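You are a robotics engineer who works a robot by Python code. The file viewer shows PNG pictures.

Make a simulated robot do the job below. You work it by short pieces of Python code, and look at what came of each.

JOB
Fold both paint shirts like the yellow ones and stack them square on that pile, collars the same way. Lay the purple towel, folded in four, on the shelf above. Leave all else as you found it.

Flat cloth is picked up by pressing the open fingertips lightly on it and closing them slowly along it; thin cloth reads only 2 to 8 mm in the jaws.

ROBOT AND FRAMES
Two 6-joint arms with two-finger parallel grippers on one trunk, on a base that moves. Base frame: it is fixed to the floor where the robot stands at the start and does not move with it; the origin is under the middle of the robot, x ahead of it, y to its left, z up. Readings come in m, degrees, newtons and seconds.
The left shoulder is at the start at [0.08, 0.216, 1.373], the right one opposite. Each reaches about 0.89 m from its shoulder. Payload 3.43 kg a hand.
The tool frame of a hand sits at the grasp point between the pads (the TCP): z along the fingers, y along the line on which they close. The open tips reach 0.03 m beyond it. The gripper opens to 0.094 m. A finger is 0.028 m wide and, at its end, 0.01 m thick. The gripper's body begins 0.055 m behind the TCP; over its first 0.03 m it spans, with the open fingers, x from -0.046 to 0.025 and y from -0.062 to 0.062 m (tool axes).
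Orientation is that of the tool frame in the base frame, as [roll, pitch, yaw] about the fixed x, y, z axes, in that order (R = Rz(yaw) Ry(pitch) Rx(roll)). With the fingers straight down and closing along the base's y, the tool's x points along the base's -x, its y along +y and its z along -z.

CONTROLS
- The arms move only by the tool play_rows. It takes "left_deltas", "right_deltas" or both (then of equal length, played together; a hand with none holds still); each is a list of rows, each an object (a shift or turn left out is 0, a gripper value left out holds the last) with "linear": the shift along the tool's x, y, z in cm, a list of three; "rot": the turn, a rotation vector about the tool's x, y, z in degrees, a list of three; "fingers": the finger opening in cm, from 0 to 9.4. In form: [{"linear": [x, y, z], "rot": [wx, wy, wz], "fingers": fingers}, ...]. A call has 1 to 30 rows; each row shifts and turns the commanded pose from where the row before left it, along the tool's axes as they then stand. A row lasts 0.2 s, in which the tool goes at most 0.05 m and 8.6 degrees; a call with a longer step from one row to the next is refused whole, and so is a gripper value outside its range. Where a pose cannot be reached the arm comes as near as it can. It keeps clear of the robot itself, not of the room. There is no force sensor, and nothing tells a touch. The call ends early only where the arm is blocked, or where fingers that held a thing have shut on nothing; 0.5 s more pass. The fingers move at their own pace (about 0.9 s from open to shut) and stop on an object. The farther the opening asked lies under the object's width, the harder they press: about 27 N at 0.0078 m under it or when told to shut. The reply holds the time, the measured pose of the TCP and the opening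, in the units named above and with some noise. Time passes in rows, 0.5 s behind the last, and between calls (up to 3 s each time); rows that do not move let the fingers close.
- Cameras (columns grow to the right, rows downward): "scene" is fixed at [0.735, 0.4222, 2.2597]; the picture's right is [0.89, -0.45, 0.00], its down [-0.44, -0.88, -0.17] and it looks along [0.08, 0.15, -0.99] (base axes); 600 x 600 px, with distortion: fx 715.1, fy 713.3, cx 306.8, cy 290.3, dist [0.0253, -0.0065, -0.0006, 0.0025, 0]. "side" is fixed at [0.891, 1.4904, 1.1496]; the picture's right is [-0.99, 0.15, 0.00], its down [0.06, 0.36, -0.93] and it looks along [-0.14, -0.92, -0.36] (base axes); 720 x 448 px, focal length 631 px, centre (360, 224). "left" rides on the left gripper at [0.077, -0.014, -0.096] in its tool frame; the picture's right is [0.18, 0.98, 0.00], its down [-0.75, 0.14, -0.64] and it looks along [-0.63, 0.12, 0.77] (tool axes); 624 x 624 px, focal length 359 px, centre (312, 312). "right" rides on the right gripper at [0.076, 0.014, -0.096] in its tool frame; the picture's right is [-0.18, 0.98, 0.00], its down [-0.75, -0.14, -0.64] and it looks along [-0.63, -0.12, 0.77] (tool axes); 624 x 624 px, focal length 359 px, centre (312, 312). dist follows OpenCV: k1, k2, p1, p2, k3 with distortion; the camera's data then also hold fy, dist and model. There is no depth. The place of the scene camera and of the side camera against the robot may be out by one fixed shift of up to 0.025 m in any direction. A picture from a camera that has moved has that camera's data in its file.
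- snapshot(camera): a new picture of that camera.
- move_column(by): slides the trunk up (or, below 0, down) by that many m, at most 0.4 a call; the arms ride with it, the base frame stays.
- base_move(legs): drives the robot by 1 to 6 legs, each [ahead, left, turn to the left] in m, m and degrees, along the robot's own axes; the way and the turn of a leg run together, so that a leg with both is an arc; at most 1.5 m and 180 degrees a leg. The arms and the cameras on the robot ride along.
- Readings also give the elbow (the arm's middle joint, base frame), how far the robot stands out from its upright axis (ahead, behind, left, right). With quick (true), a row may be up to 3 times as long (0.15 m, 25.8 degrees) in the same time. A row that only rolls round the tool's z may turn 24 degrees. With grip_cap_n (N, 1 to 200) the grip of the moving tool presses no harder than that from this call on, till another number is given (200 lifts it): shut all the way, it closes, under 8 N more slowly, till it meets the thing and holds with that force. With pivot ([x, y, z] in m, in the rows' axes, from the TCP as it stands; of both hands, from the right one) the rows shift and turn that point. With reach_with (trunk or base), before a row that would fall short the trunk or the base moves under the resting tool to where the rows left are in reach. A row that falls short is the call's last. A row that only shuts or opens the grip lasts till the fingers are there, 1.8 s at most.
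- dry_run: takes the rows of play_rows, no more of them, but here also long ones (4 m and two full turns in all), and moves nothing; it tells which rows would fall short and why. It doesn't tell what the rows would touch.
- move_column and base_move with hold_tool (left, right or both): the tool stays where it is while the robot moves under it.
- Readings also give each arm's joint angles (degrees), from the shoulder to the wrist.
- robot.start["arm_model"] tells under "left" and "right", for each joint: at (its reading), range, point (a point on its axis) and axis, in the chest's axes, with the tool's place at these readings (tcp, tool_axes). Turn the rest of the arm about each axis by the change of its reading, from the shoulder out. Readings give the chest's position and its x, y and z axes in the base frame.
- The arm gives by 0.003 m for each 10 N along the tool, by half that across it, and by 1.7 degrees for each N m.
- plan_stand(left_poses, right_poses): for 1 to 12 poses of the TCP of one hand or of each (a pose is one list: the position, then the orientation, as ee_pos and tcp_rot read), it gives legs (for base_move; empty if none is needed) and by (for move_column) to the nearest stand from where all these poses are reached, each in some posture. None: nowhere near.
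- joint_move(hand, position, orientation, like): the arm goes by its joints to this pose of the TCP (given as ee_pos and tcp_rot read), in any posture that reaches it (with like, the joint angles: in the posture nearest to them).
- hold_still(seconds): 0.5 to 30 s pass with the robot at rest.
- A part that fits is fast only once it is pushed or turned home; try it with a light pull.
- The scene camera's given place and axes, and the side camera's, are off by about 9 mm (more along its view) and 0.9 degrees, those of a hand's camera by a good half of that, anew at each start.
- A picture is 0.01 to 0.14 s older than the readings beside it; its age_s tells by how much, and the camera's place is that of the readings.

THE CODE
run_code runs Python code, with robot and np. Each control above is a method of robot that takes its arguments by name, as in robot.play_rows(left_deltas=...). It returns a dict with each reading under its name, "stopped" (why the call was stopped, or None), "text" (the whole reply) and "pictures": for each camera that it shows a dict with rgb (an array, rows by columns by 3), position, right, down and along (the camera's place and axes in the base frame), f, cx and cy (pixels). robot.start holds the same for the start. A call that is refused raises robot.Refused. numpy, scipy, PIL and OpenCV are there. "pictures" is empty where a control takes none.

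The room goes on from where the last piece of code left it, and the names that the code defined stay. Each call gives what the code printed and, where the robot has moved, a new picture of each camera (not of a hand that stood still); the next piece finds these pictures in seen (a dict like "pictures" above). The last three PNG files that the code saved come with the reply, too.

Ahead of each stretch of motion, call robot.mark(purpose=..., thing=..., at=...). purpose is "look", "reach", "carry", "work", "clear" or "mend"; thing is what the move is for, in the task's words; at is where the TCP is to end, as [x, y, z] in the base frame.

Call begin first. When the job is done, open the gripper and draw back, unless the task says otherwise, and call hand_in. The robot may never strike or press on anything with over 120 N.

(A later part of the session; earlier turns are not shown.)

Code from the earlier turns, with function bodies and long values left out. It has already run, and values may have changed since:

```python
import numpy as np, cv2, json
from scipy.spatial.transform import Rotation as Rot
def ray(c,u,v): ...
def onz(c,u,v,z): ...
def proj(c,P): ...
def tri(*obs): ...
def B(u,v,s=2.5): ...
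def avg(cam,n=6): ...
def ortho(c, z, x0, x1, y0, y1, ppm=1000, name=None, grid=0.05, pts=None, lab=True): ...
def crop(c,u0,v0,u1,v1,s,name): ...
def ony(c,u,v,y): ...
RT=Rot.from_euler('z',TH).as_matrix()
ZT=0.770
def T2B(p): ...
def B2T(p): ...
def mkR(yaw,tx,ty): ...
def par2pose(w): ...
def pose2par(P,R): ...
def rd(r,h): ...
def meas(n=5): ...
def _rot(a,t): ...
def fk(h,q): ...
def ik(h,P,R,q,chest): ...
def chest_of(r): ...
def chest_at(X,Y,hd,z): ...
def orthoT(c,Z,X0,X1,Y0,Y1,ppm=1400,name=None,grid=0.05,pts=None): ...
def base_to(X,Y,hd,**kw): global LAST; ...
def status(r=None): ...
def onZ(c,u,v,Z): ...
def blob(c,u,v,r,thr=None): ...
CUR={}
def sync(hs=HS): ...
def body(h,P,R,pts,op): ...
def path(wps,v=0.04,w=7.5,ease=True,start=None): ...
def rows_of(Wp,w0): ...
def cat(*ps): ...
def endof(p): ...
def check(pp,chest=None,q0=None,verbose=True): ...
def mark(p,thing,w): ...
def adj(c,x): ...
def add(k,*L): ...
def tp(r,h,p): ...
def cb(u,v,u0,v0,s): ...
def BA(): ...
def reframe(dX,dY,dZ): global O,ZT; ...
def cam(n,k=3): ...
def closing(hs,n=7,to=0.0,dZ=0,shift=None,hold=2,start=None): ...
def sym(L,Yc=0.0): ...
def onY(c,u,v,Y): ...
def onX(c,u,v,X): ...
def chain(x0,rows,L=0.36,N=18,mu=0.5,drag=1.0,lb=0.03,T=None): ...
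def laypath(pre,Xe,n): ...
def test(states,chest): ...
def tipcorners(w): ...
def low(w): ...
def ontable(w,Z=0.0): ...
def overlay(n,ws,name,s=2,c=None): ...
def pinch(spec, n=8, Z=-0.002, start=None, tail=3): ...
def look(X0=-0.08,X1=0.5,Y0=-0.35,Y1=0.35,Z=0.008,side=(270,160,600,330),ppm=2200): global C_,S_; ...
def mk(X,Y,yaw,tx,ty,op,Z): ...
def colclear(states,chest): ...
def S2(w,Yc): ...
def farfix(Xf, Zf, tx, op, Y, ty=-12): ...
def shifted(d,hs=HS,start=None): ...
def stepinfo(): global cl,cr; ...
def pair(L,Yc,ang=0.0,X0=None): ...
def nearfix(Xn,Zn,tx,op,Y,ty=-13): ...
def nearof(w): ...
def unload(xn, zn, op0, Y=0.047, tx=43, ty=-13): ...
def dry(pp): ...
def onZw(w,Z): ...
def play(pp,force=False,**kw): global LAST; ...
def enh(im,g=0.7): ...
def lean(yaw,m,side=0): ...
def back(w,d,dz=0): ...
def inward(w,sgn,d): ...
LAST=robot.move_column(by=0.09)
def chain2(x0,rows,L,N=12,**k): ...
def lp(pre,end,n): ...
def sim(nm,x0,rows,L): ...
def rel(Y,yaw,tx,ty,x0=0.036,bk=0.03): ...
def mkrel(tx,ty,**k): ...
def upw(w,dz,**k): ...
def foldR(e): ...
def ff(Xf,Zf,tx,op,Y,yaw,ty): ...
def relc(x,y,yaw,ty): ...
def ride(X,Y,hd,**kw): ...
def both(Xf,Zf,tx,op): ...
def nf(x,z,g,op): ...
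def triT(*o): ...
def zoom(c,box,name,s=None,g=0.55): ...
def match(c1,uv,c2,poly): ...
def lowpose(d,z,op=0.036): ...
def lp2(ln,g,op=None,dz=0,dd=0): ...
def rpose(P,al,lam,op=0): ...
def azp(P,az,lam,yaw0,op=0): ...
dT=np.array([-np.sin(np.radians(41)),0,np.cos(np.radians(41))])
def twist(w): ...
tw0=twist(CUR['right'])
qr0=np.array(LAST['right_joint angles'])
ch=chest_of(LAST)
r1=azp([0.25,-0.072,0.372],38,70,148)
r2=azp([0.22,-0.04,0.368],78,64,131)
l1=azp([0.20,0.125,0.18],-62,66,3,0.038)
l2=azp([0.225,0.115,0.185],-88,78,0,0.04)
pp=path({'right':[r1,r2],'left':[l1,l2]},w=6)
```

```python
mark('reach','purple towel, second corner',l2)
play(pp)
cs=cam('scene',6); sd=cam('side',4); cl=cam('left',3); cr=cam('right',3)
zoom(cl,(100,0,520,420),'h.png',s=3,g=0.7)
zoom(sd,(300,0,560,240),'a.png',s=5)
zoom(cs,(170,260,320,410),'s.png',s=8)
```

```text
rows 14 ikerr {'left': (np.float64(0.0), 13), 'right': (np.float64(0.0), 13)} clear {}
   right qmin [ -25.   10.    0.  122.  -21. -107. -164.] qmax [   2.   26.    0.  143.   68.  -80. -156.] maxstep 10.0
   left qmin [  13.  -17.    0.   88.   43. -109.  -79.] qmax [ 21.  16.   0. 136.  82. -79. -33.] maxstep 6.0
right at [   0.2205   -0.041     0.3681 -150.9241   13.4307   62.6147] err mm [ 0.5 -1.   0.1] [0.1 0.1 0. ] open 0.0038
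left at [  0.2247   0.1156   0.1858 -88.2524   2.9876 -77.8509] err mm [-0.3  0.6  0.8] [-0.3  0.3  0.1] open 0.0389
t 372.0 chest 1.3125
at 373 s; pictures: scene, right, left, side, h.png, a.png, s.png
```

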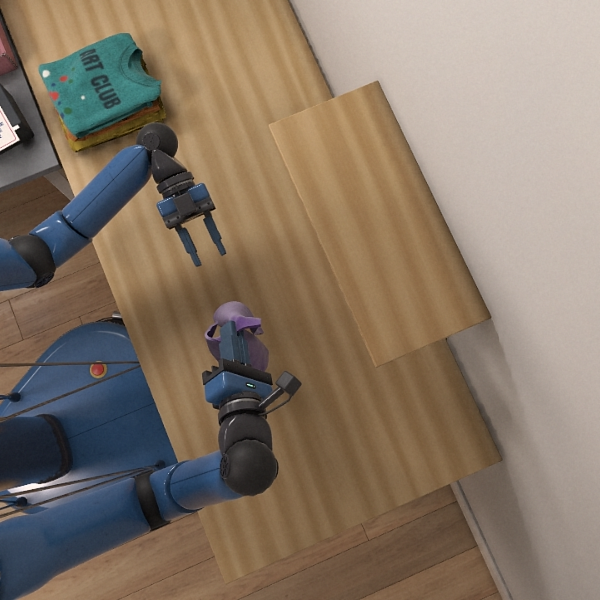

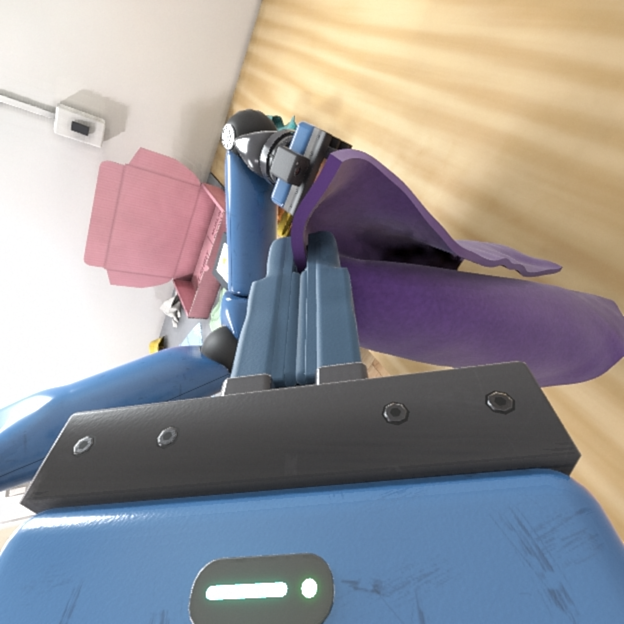

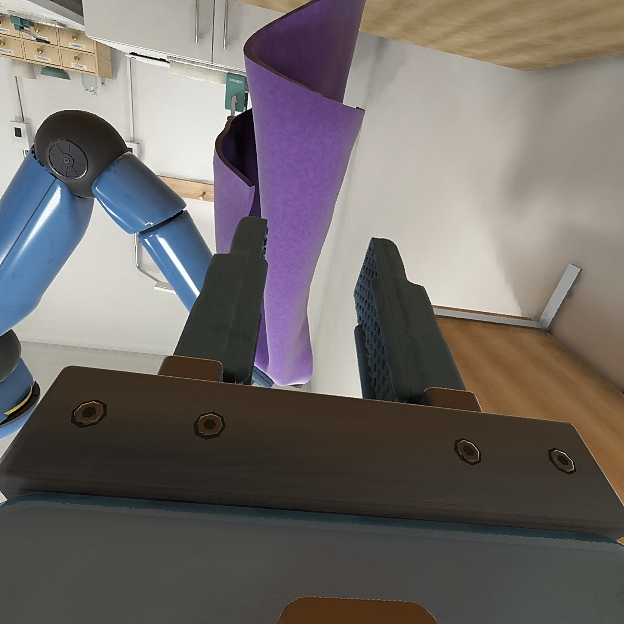

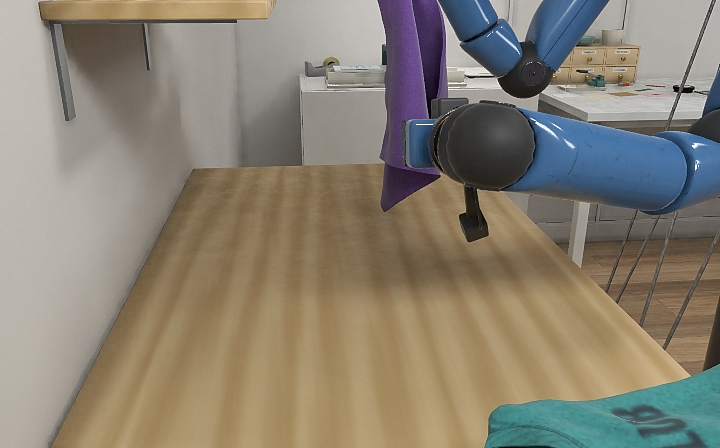

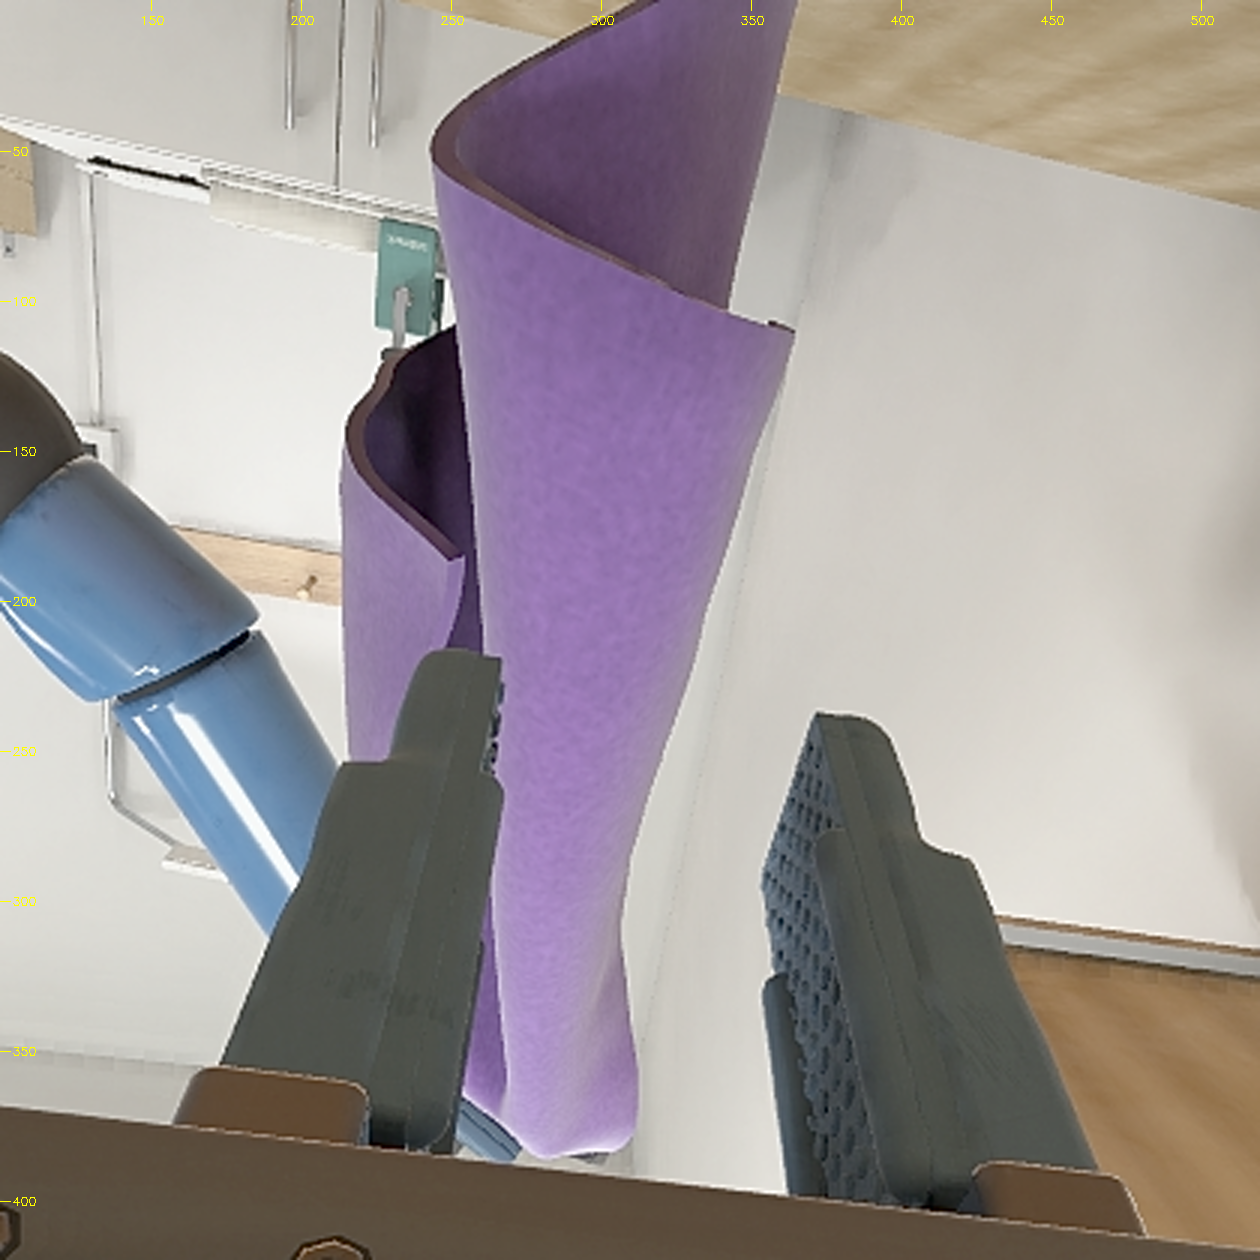

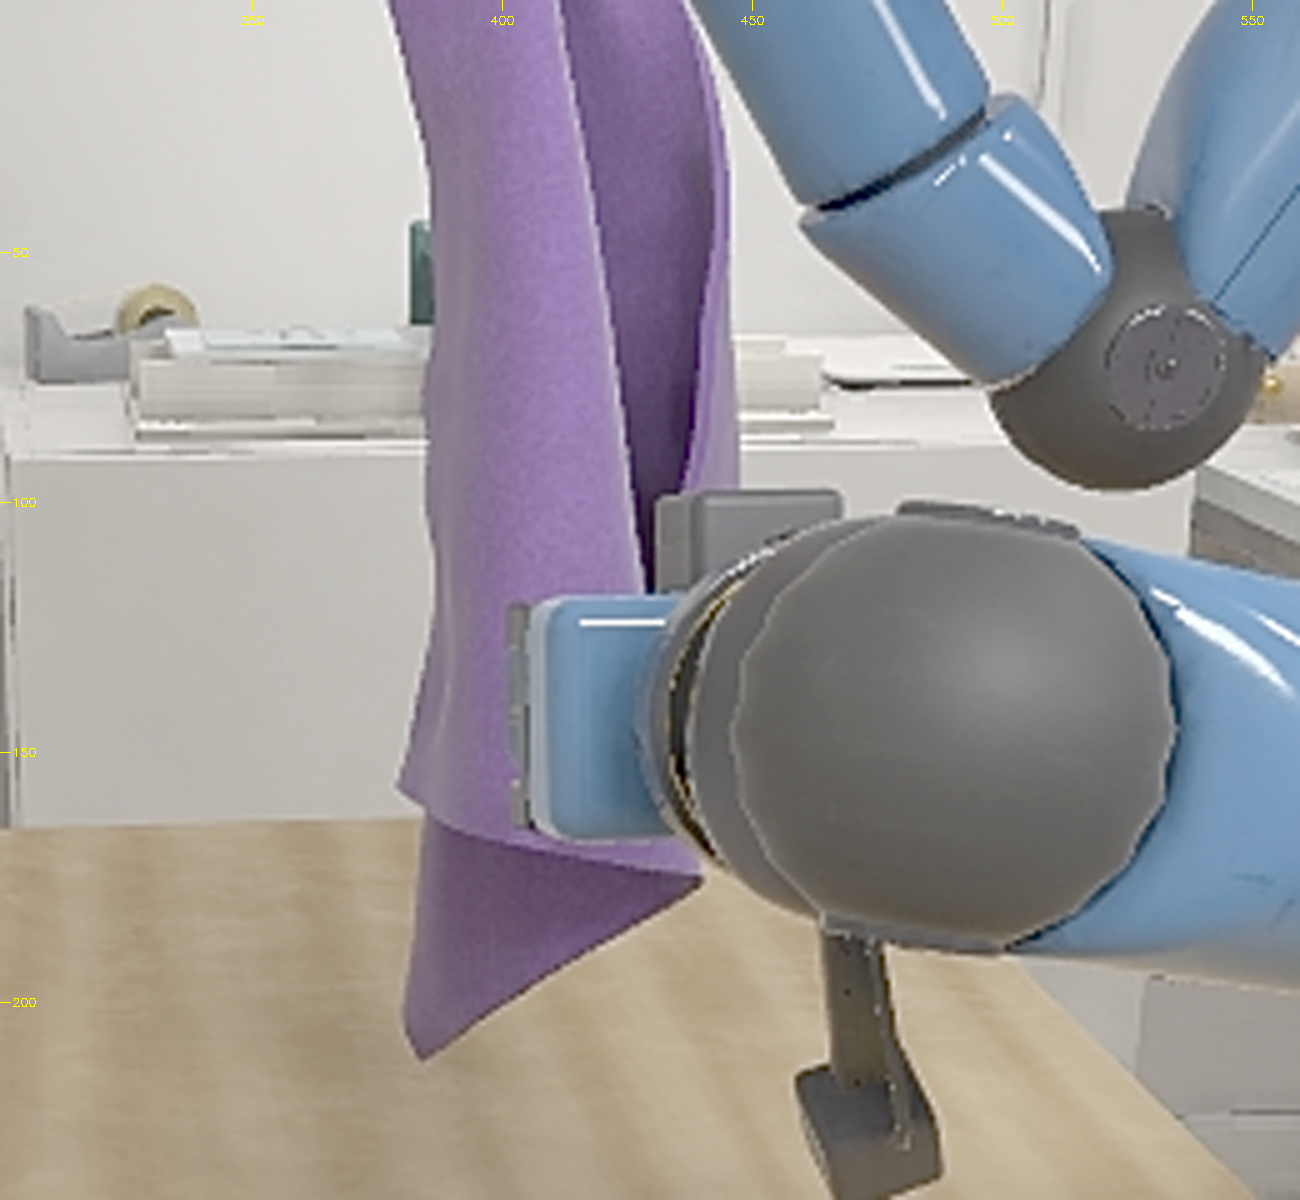

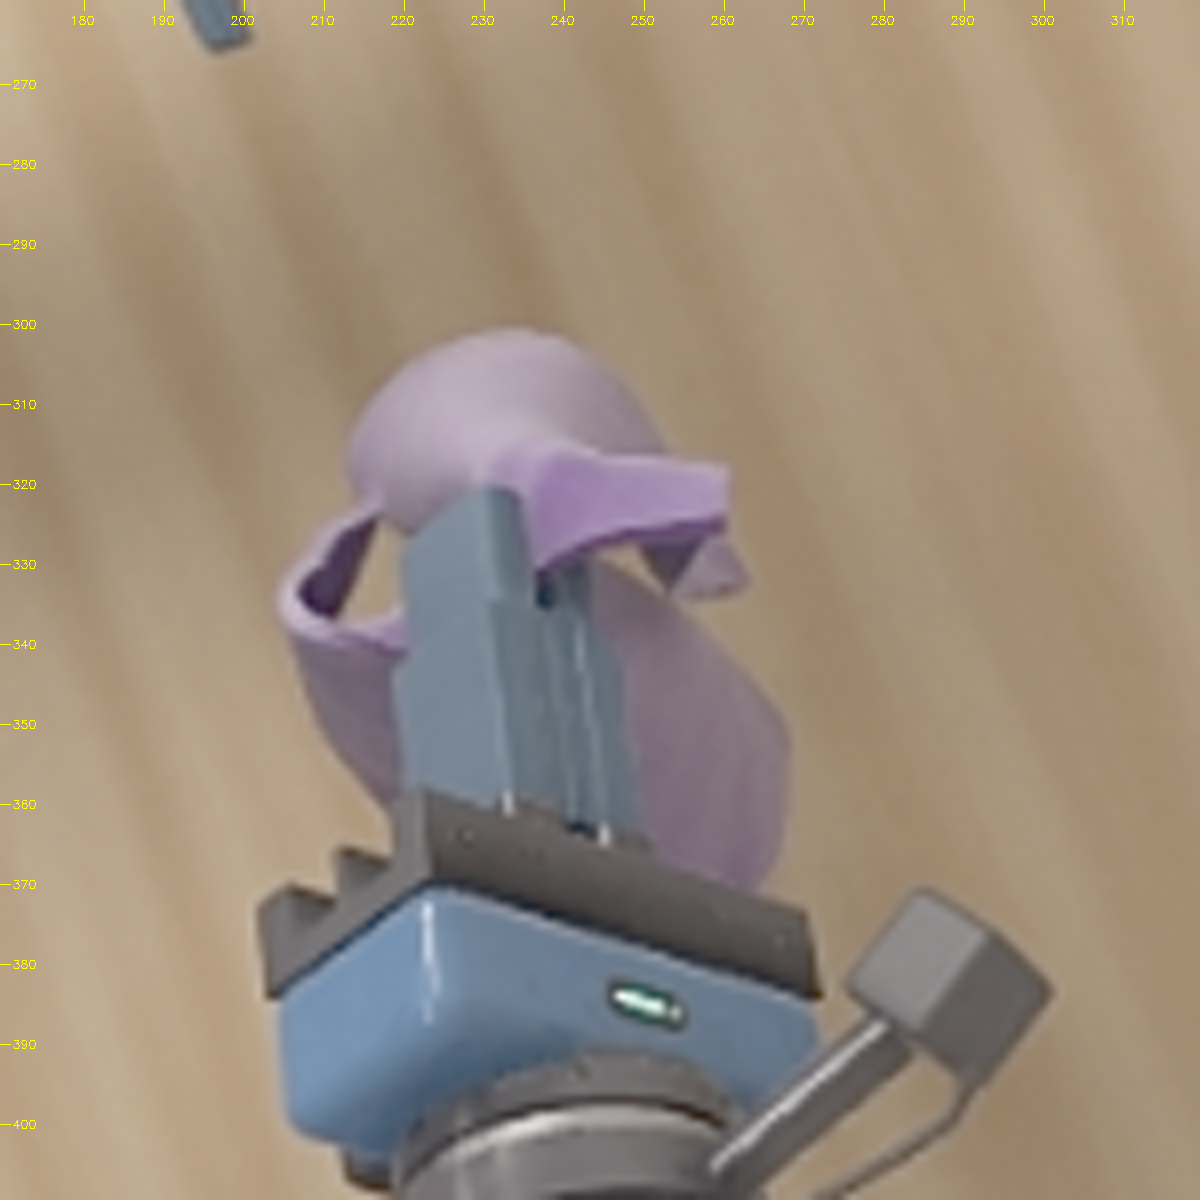

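```python
print('B2',triT((cl,363,109),(sd,379,157)),triT((cl,363,109),(cr,561,268)),triT((cl,363,109),(cs,262.5,332)))
print('B1 scene',match(cl,(253,185),cs,[(206,334),(211,326),(217,321.5),(225,316)]))
print('B1 side',match(cl,(253,185),sd,[(444,40),(440,80),(436,100),(430,130),(425,150)]))
print('e1 (247,215)',match(cl,(248,215),sd,[(444,40),(440,80),(436,100),(430,130),(425,150)]))
print('lobe left',triT((cl,244,50),(sd,440,175)))
for uv in [(444,30),(443,50),(440,75),(436,98)]:
    print('e1',uv,match(sd,uv,cs,[(220,339),(210,338),(206,334),(211,326),(217,321.5)]))
for uv in [(213,317),(220,306),(234,300.5),(246,306),(253,316)]:
    print('front lobe',uv,onZ(cs,*uv,0.14).round(3))
print('low',match(sd,(384,211),cl,[(340,-10),(365,-20),(380,-60)]))
for uv in[(215,145),(228,118),(251,110)]: print(uv,[onY(cl,*uv,Y).round(3) for Y in(-0.03,-0.06,-0.09)])
orthoT(cs,0.17,0.1,0.35,-0.17,0.13,4000,'top.png')
zoom(cr,(280,130,624,400),'r.png',s=4,g=0.5)
```

```text
B2 (array([ 0.2615, -0.0353,  0.123 ]), [0.0002, 0.0002]) (array([ 0.2609, -0.0389,  0.1227]), [0.0013, 0.0013]) (array([ 0.2609, -0.0361,  0.1228]), [0.0008, 0.0008])
B1 scene (array([0.1927, 0.0074, 0.1787]), 0.0001, array([217.6, 321.1]))
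B1 side (array([ 0.1921, -0.0011,  0.1801]), 0.0001, array([431.4, 122.8]))
e1 (247,215) (array([0.1909, 0.0055, 0.1988]), 0.0, array([433.9, 110.3]))
lobe left (array([0.1827, 0.0248, 0.1108]), [0.0004, 0.0004])
e1 (444, 30) (array([ 0.1751, -0.0257,  0.3034]), 0.0003, array([206., 334.]))
e1 (443, 50) (array([ 0.1749, -0.0259,  0.2767]), 0.0, array([207.9, 335.9]))
e1 (440, 75) (array([ 0.1771, -0.0272,  0.2424]), 0.0, array([212.1, 338.2]))
e1 (436, 98) (array([ 0.1874, -0.0006,  0.2148]), 0.0, array([213.9, 323.8]))
front lobe (213, 317) [0.185 0.024 0.14 ]
front lobe (220, 306) [0.205 0.039 0.14 ]
front lobe (234, 300.5) [0.234 0.038 0.14 ]
front lobe (246, 306) [0.251 0.02  0.14 ]
front lobe (253, 316) [ 0.255 -0.003  0.14 ]
low (array([ 0.2518, -0.041 ,  0.0358]), 0.0, array([379. , -57.2]))
(215, 145) [array([ 0.162, -0.03 ,  0.162]), array([ 0.157, -0.06 ,  0.165]), array([ 0.152, -0.09 ,  0.168])]
(228, 118) [array([ 0.17 , -0.03 ,  0.144]), array([ 0.166, -0.06 ,  0.145]), array([ 0.162, -0.09 ,  0.146])]
(251, 110) [array([ 0.185, -0.03 ,  0.137]), array([ 0.182, -0.06 ,  0.137]), array([ 0.18 , -0.09 ,  0.137])]
at 373 s; pictures: top.png, r.png
```

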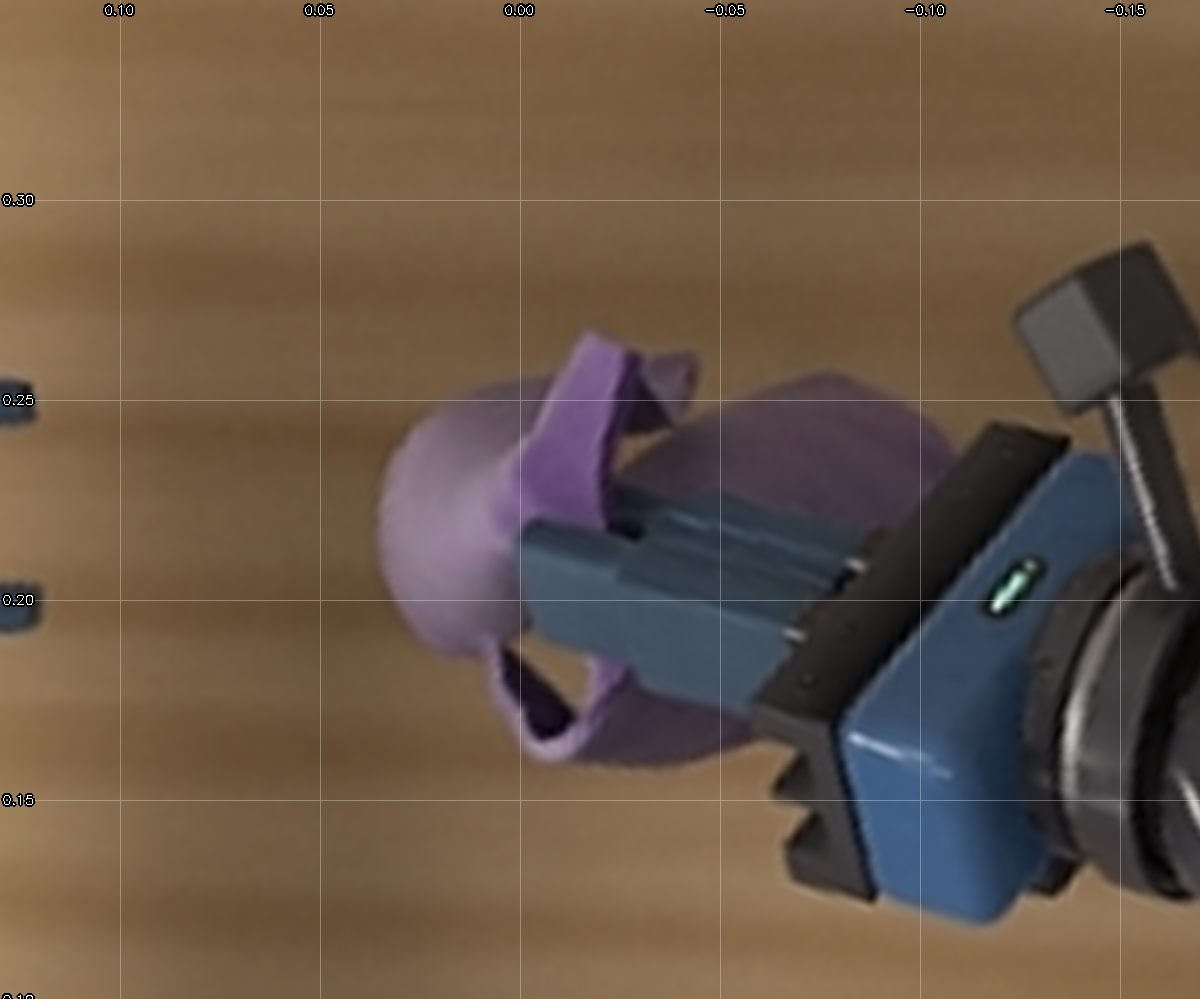

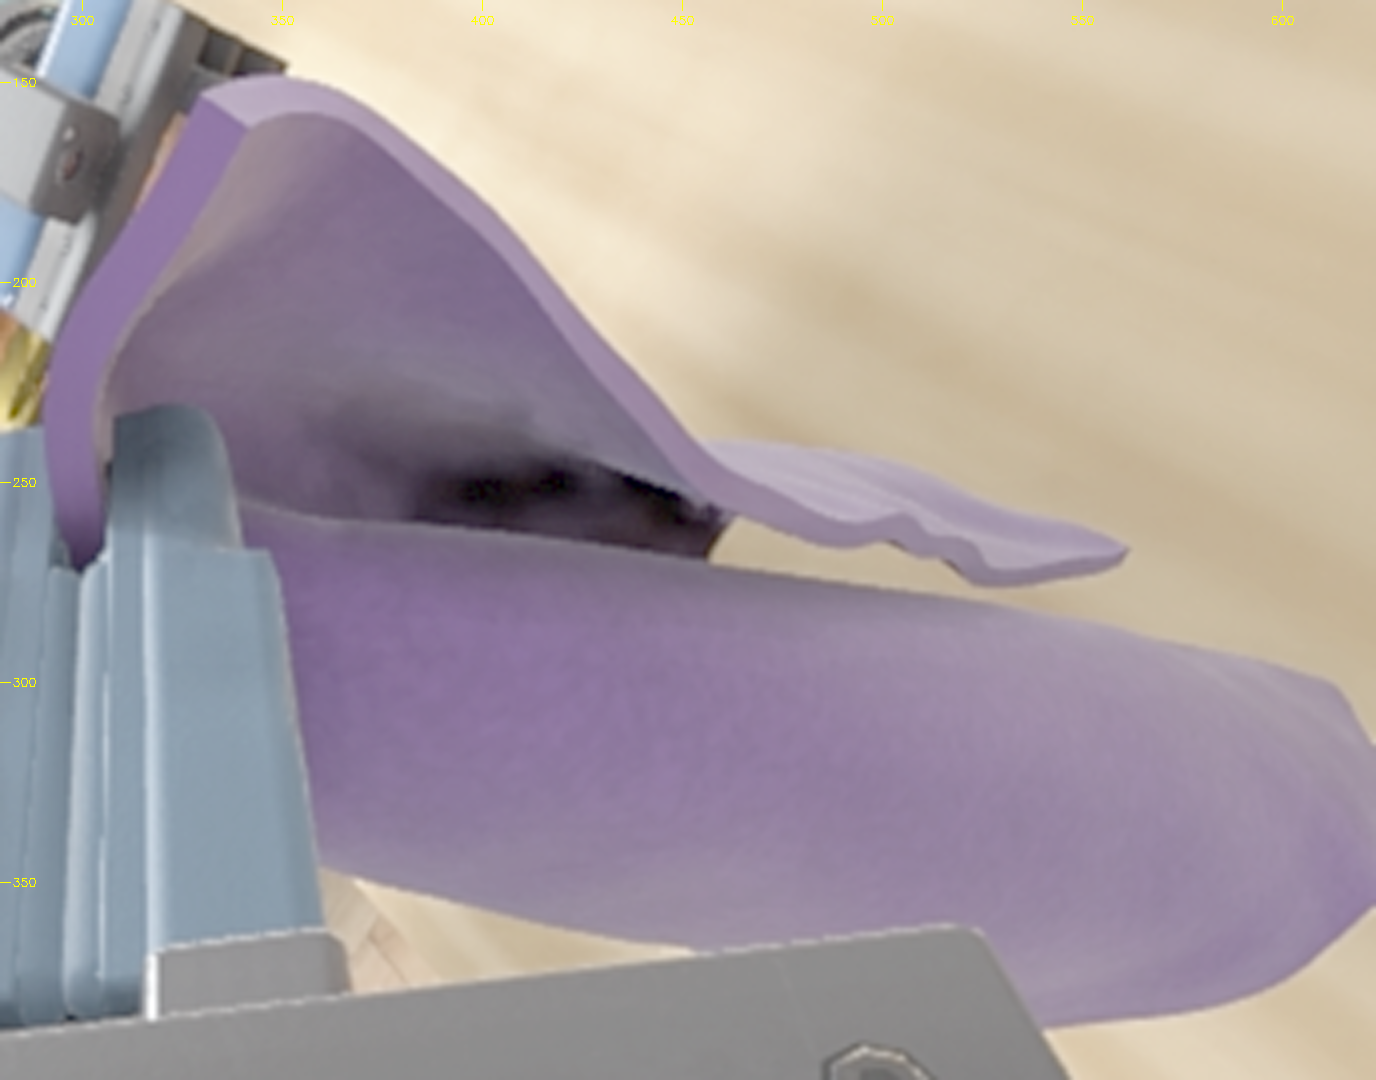

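```python
g=azp([0.166,-0.032,0.211],-93,76,0,0.046); R=RT.T@mkR(*g[3:6]); 
pre=g.copy(); pre[:3]-=0.07*R[:,2]; print(pre.round(3))
mid=azp([0.185,0.078,0.218],-90,77,0,0.046)
pp=path({'left':[mid,pre]},v=0.03)
check(cat(pp,path({'left':[g]},start=endof(pp))))
mark('reach','purple towel, second corner',g)
play(pp)
cs=cam('scene',6); sd=cam('side',4); cl2=cam('left',3)
zoom(cl2,(170,0,470,330),'h.png',s=4,g=0.7)
orthoT(cs,0.21,0.1,0.35,-0.17,0.13,4000,'top.png')
```

```text
[  0.17    0.036   0.228 -93.     -3.978 -75.896   0.046]
rows 8 ikerr {'left': (np.float64(0.0), 7), 'right': (np.float64(0.0), 7)} clear {}
   left qmin [  -0.    7.    0.   92.   78. -109.  -77.] qmax [ 19.  14.   0. 106.  83. -98. -67.] maxstep 6.0
rows 5 ikerr {'left': (np.float64(0.0), 4), 'right': (np.float64(0.0), 4)} clear {}
   left qmin [  10.    9.    0.   92.   82. -109.  -77.] qmax [  19.   14.    0.  106.   83. -107.  -67.] maxstep 6.0
left at [  0.1694   0.0361   0.2275 -93.1821  -4.0138 -75.7946] err mm [-0.1  0.3 -0.4] [-0.2 -0.   0.1] open 0.046
t 374.1 chest 1.3125
at 375 s; pictures: scene, left, side, h.png, top.png
```

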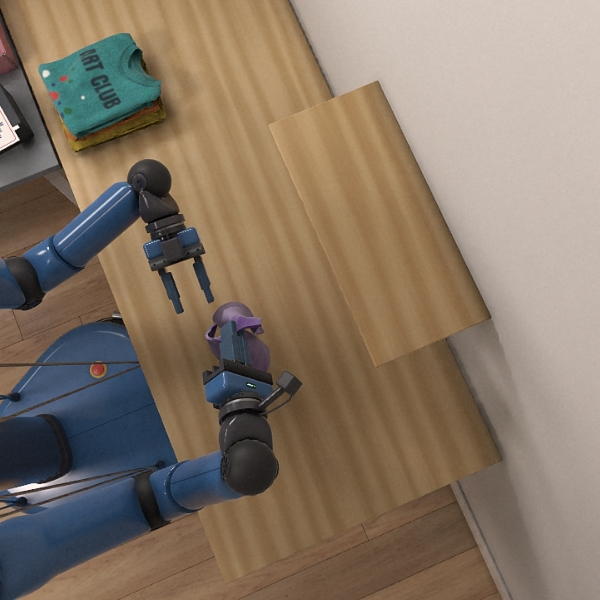

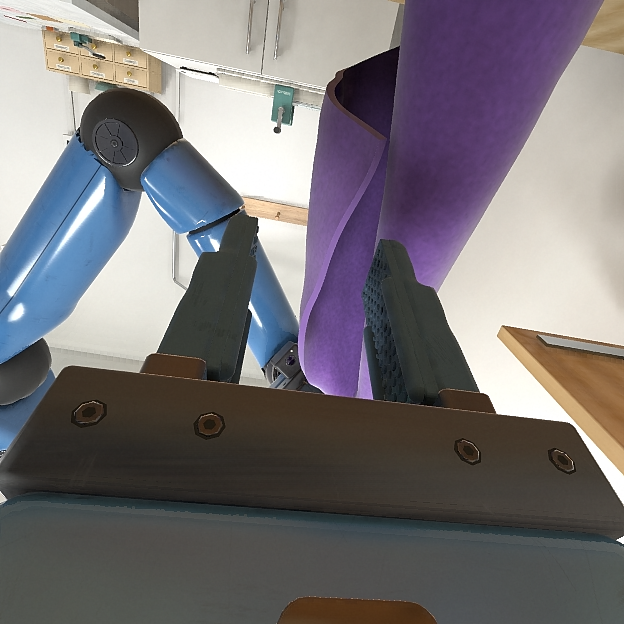

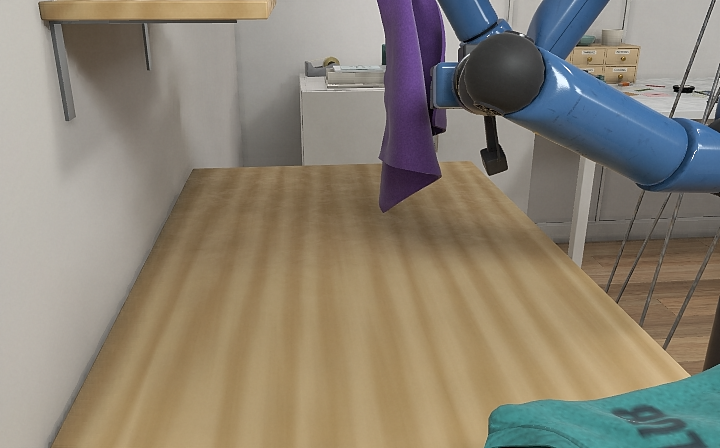

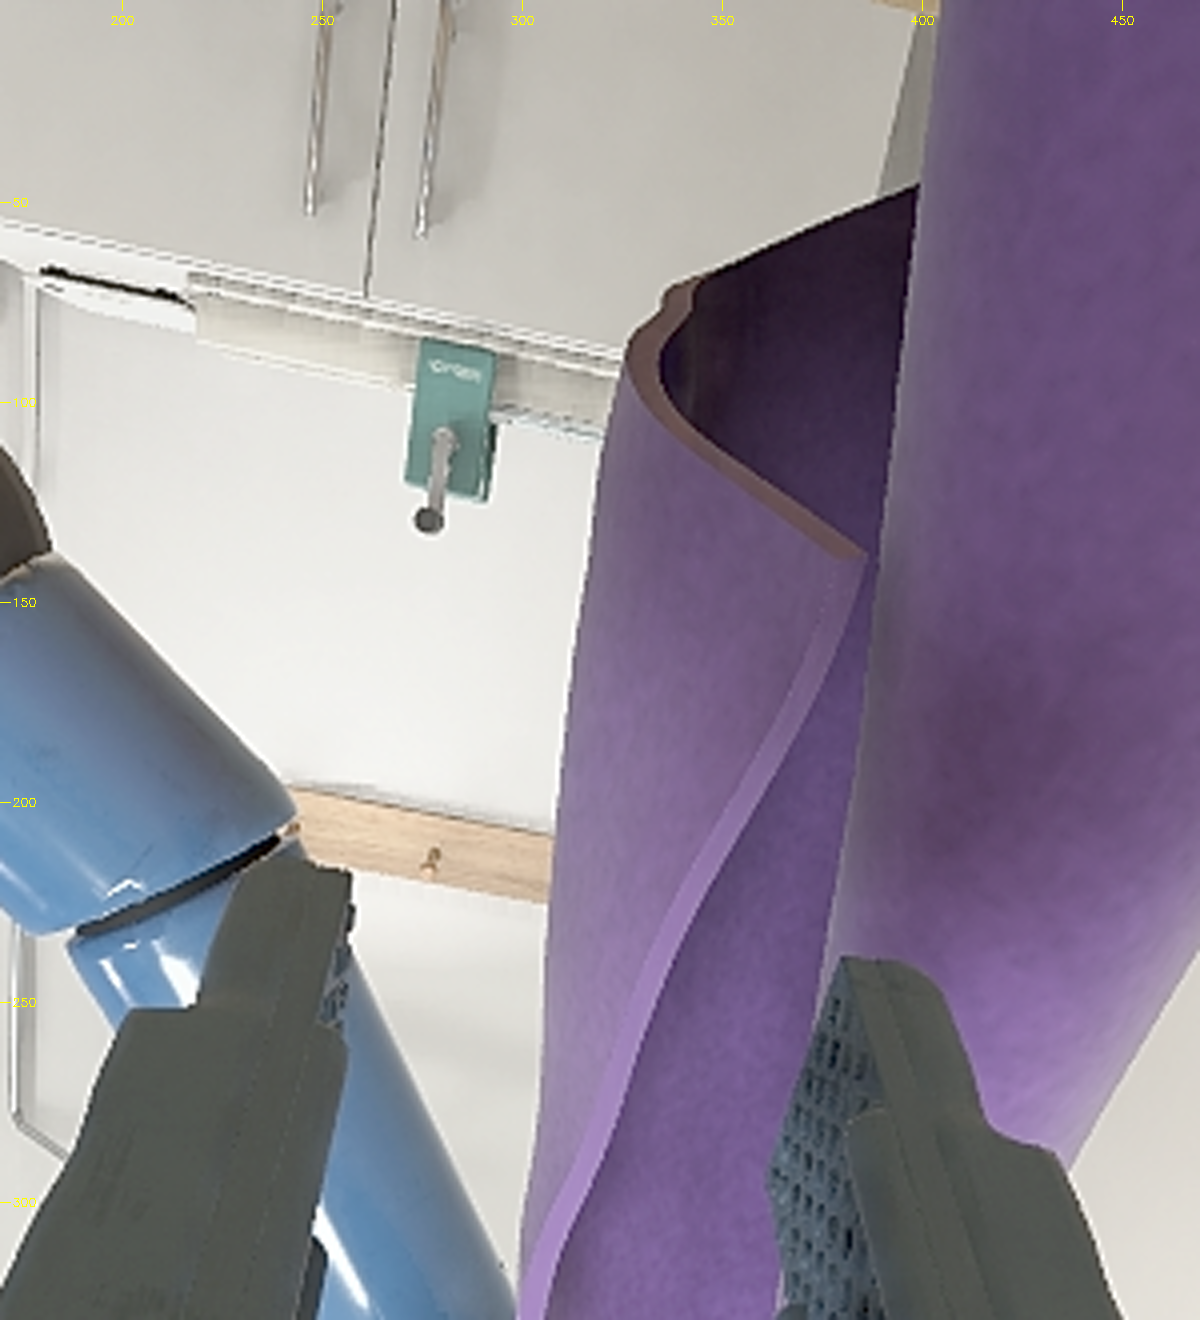

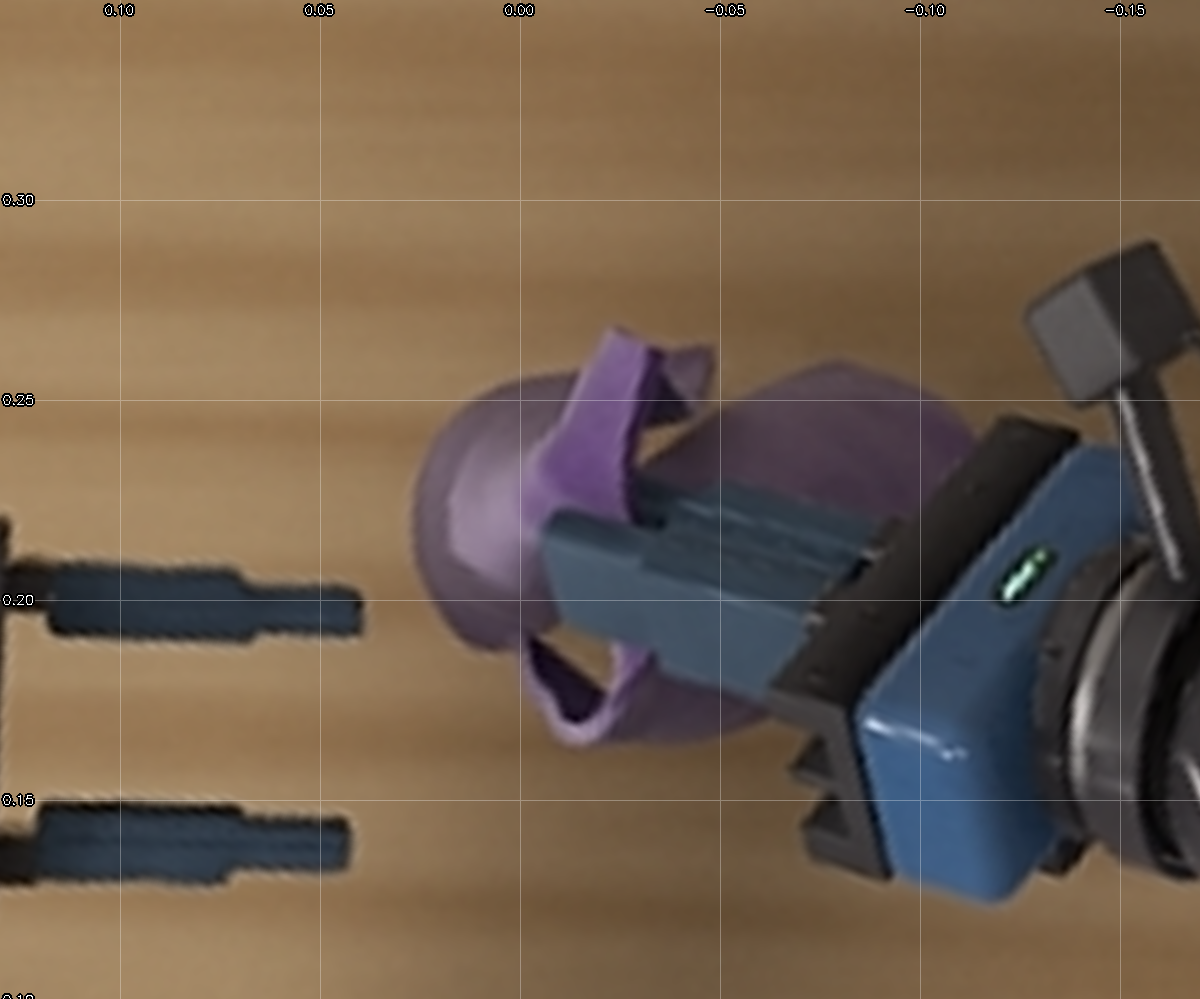

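```python
print('B1',triT((cl,252.5,185),(cl2,383,138)))
e1=[(383,138),(372,166),(358,195),(343,222),(331,250),(320,283),(305,312)]
for uv in [(253.5,195),(252,205),(249,214)]: print(match(cl,uv,cl2,e1))
sc=[(217.6,321.1),(213,324),(210,326.5),(207,330),(205.5,334)]
for uv in e1[1:]: print(uv,match(cl2,uv,cs,sc))
print('bottom',match(cl2,(335,103),cl,[(252,185),(230,168),(218,152),(217,140)]),match(cl2,(360,121),cl,[(252,185),(230,168),(218,152),(217,140)]))
for uv in[(390,140),(385,185),(378,232)]: print('lobe',[onY(cl2,*uv,Y).round(3) for Y in(0.015,0.0)])
ws=[]
for d in (0.035,0.02,0.0):
    x=g.copy(); x[:3]-=d*R[:,2]; ws.append(x); print(tipcorners(x)[4:].round(3).tolist())
overlay('left',ws,'o.png',c=cl2)
```

```text
B1 (array([0.1918, 0.0046, 0.179 ]), [0.0003, 0.0003])
(array([ 0.1924, -0.0104,  0.1883]), 0.0001, array([374.3, 160.2]))
(array([ 0.1916, -0.0185,  0.1972]), 0.0, array([366.2, 178. ]))
(array([ 0.19  , -0.0185,  0.2039]), 0.0001, array([359.9, 191. ]))
(372, 166) (array([0.1896, 0.0048, 0.1903]), 0.0, array([215.7, 322.3]))
(358, 195) (array([0.1866, 0.0019, 0.2037]), 0.0, array([213.8, 323.5]))
(343, 222) (array([ 0.1828, -0.0017,  0.2177]), 0.0, array([211.6, 325.2]))
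(331, 250) (array([ 0.1801, -0.0056,  0.2335]), 0.0001, array([209.8, 326.7]))
(320, 283) (array([ 0.1781, -0.0109,  0.2544]), 0.0, array([208.2, 328.6]))
(305, 312) (array([ 0.1733, -0.0206,  0.2781]), 0.0, array([205.8, 333.3]))
bottom (array([ 0.1694, -0.0138,  0.1678]), 0.0, array([222.1, 157.5])) (array([0.1808, 0.0011, 0.1739]), 0.0001, array([236.1, 172.7]))
lobe [array([0.193, 0.015, 0.179]), array([0.196, 0.   , 0.179])]
lobe [array([0.195, 0.015, 0.196]), array([0.198, 0.   , 0.197])]
lobe [array([0.197, 0.015, 0.216]), array([0.2  , 0.   , 0.219])]
[[0.192, -0.002, 0.232], [0.2, -0.003, 0.232], [0.192, 0.004, 0.207], [0.2, 0.003, 0.207]]
[[0.191, -0.017, 0.228], [0.199, -0.017, 0.228], [0.191, -0.011, 0.203], [0.199, -0.011, 0.203]]
[[0.19, -0.036, 0.224], [0.198, -0.037, 0.224], [0.19, -0.03, 0.198], [0.198, -0.031, 0.198]]
at 375 s; pictures: o.png
```

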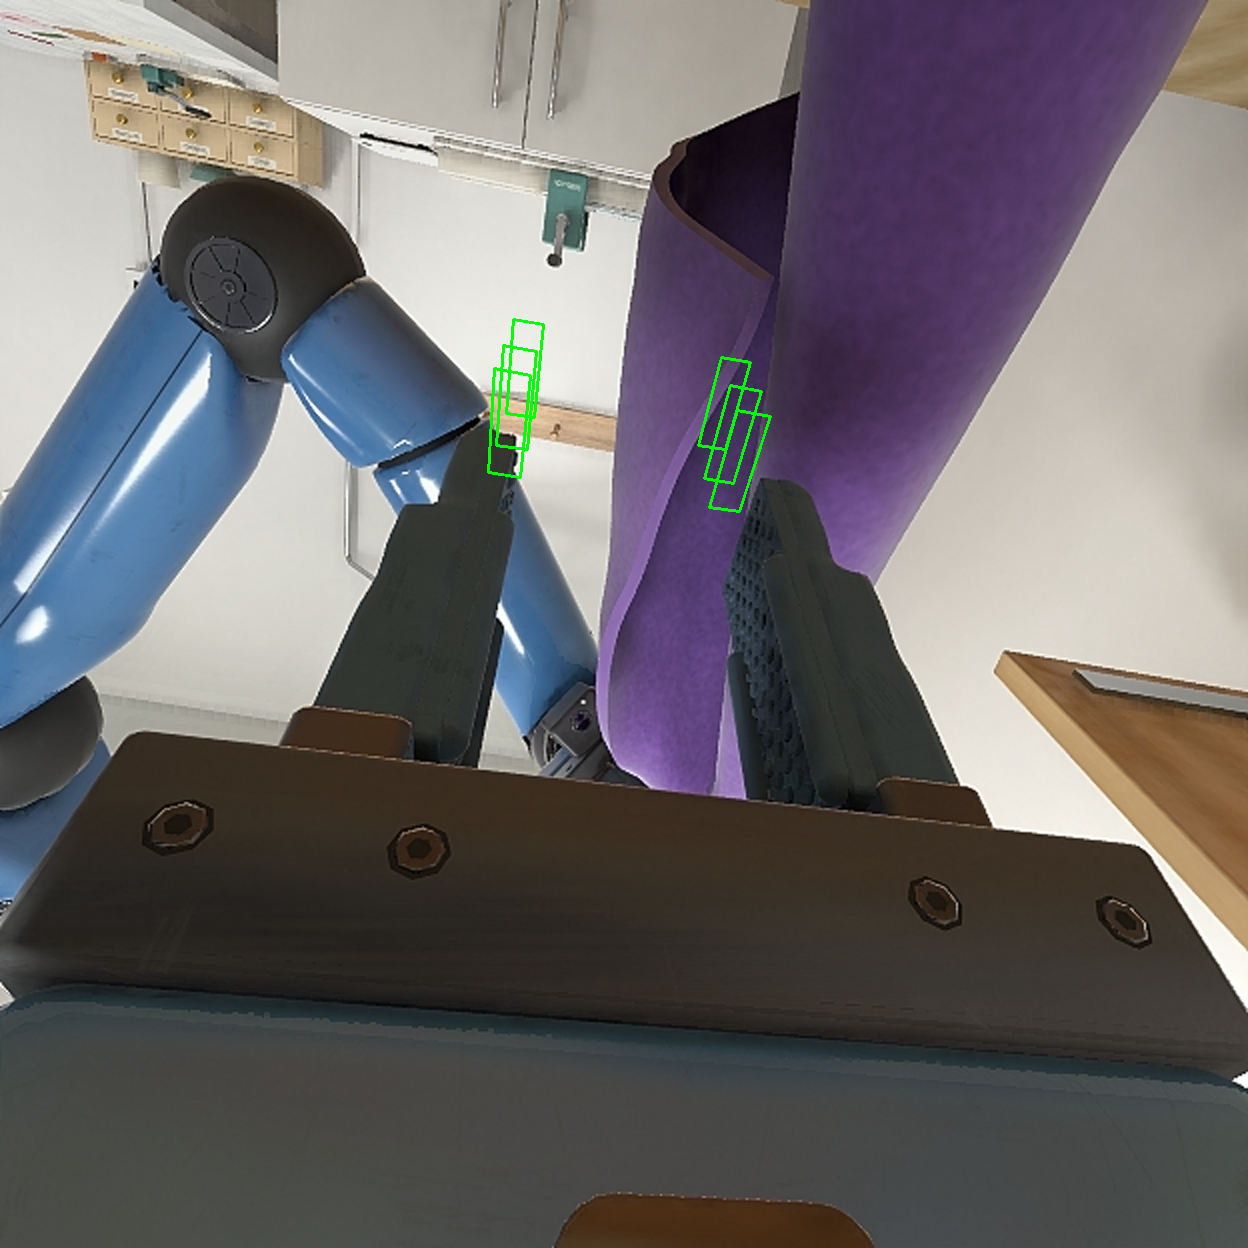

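```python
a=azp([0.1645,0.016,0.241],-93,76,0,0.046)
b=azp([0.1635,-0.012,0.234],-93,76,0,0.044)
c_=azp([0.167,-0.033,0.220],-93,76,0,0.038)
d=azp([0.170,-0.033,0.211],-93,76,0,0.032)
for x in(a,b,c_,d): print(tipcorners(x)[[1,2,4,7]].round(3).tolist())
pp=path({'left':[a,b,c_,d]},v=0.014)
mark('reach','purple towel, second corner',d)
play(pp)
cs=cam('scene',6); sd=cam('side',4); cl3=cam('left',3)
zoom(cl3,(170,70,470,400),'h.png',s=4,g=0.6)
orthoT(cs,0.21,0.1,0.35,-0.17,0.13,4000,'top.png')
```

```text
[[0.132, 0.015, 0.254], [0.141, 0.02, 0.228], [0.188, 0.012, 0.254], [0.197, 0.017, 0.228]]
[[0.132, -0.014, 0.247], [0.141, -0.008, 0.221], [0.186, -0.016, 0.247], [0.195, -0.01, 0.221]]
[[0.139, -0.035, 0.233], [0.147, -0.029, 0.207], [0.187, -0.037, 0.233], [0.195, -0.031, 0.207]]
[[0.145, -0.035, 0.224], [0.153, -0.029, 0.198], [0.187, -0.037, 0.224], [0.195, -0.031, 0.198]]
rows 8 ikerr {'left': (np.float64(0.0002), 2), 'right': (np.float64(0.0), 7)} clear {}
   left qmin [  -0.    8.    0.  105.   78. -106.  -68.] qmax [  9.   9.   0. 110.  82. -97. -64.] maxstep 2.0
left at [  0.1697  -0.0322   0.2105 -93.238   -4.1543 -75.7866] err mm [-0.3  0.8 -0.5] [-0.2 -0.2  0.1] open 0.0319
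t 376.8 chest 1.3125
at 378 s; pictures: scene, left, side, h.png, top.png
```

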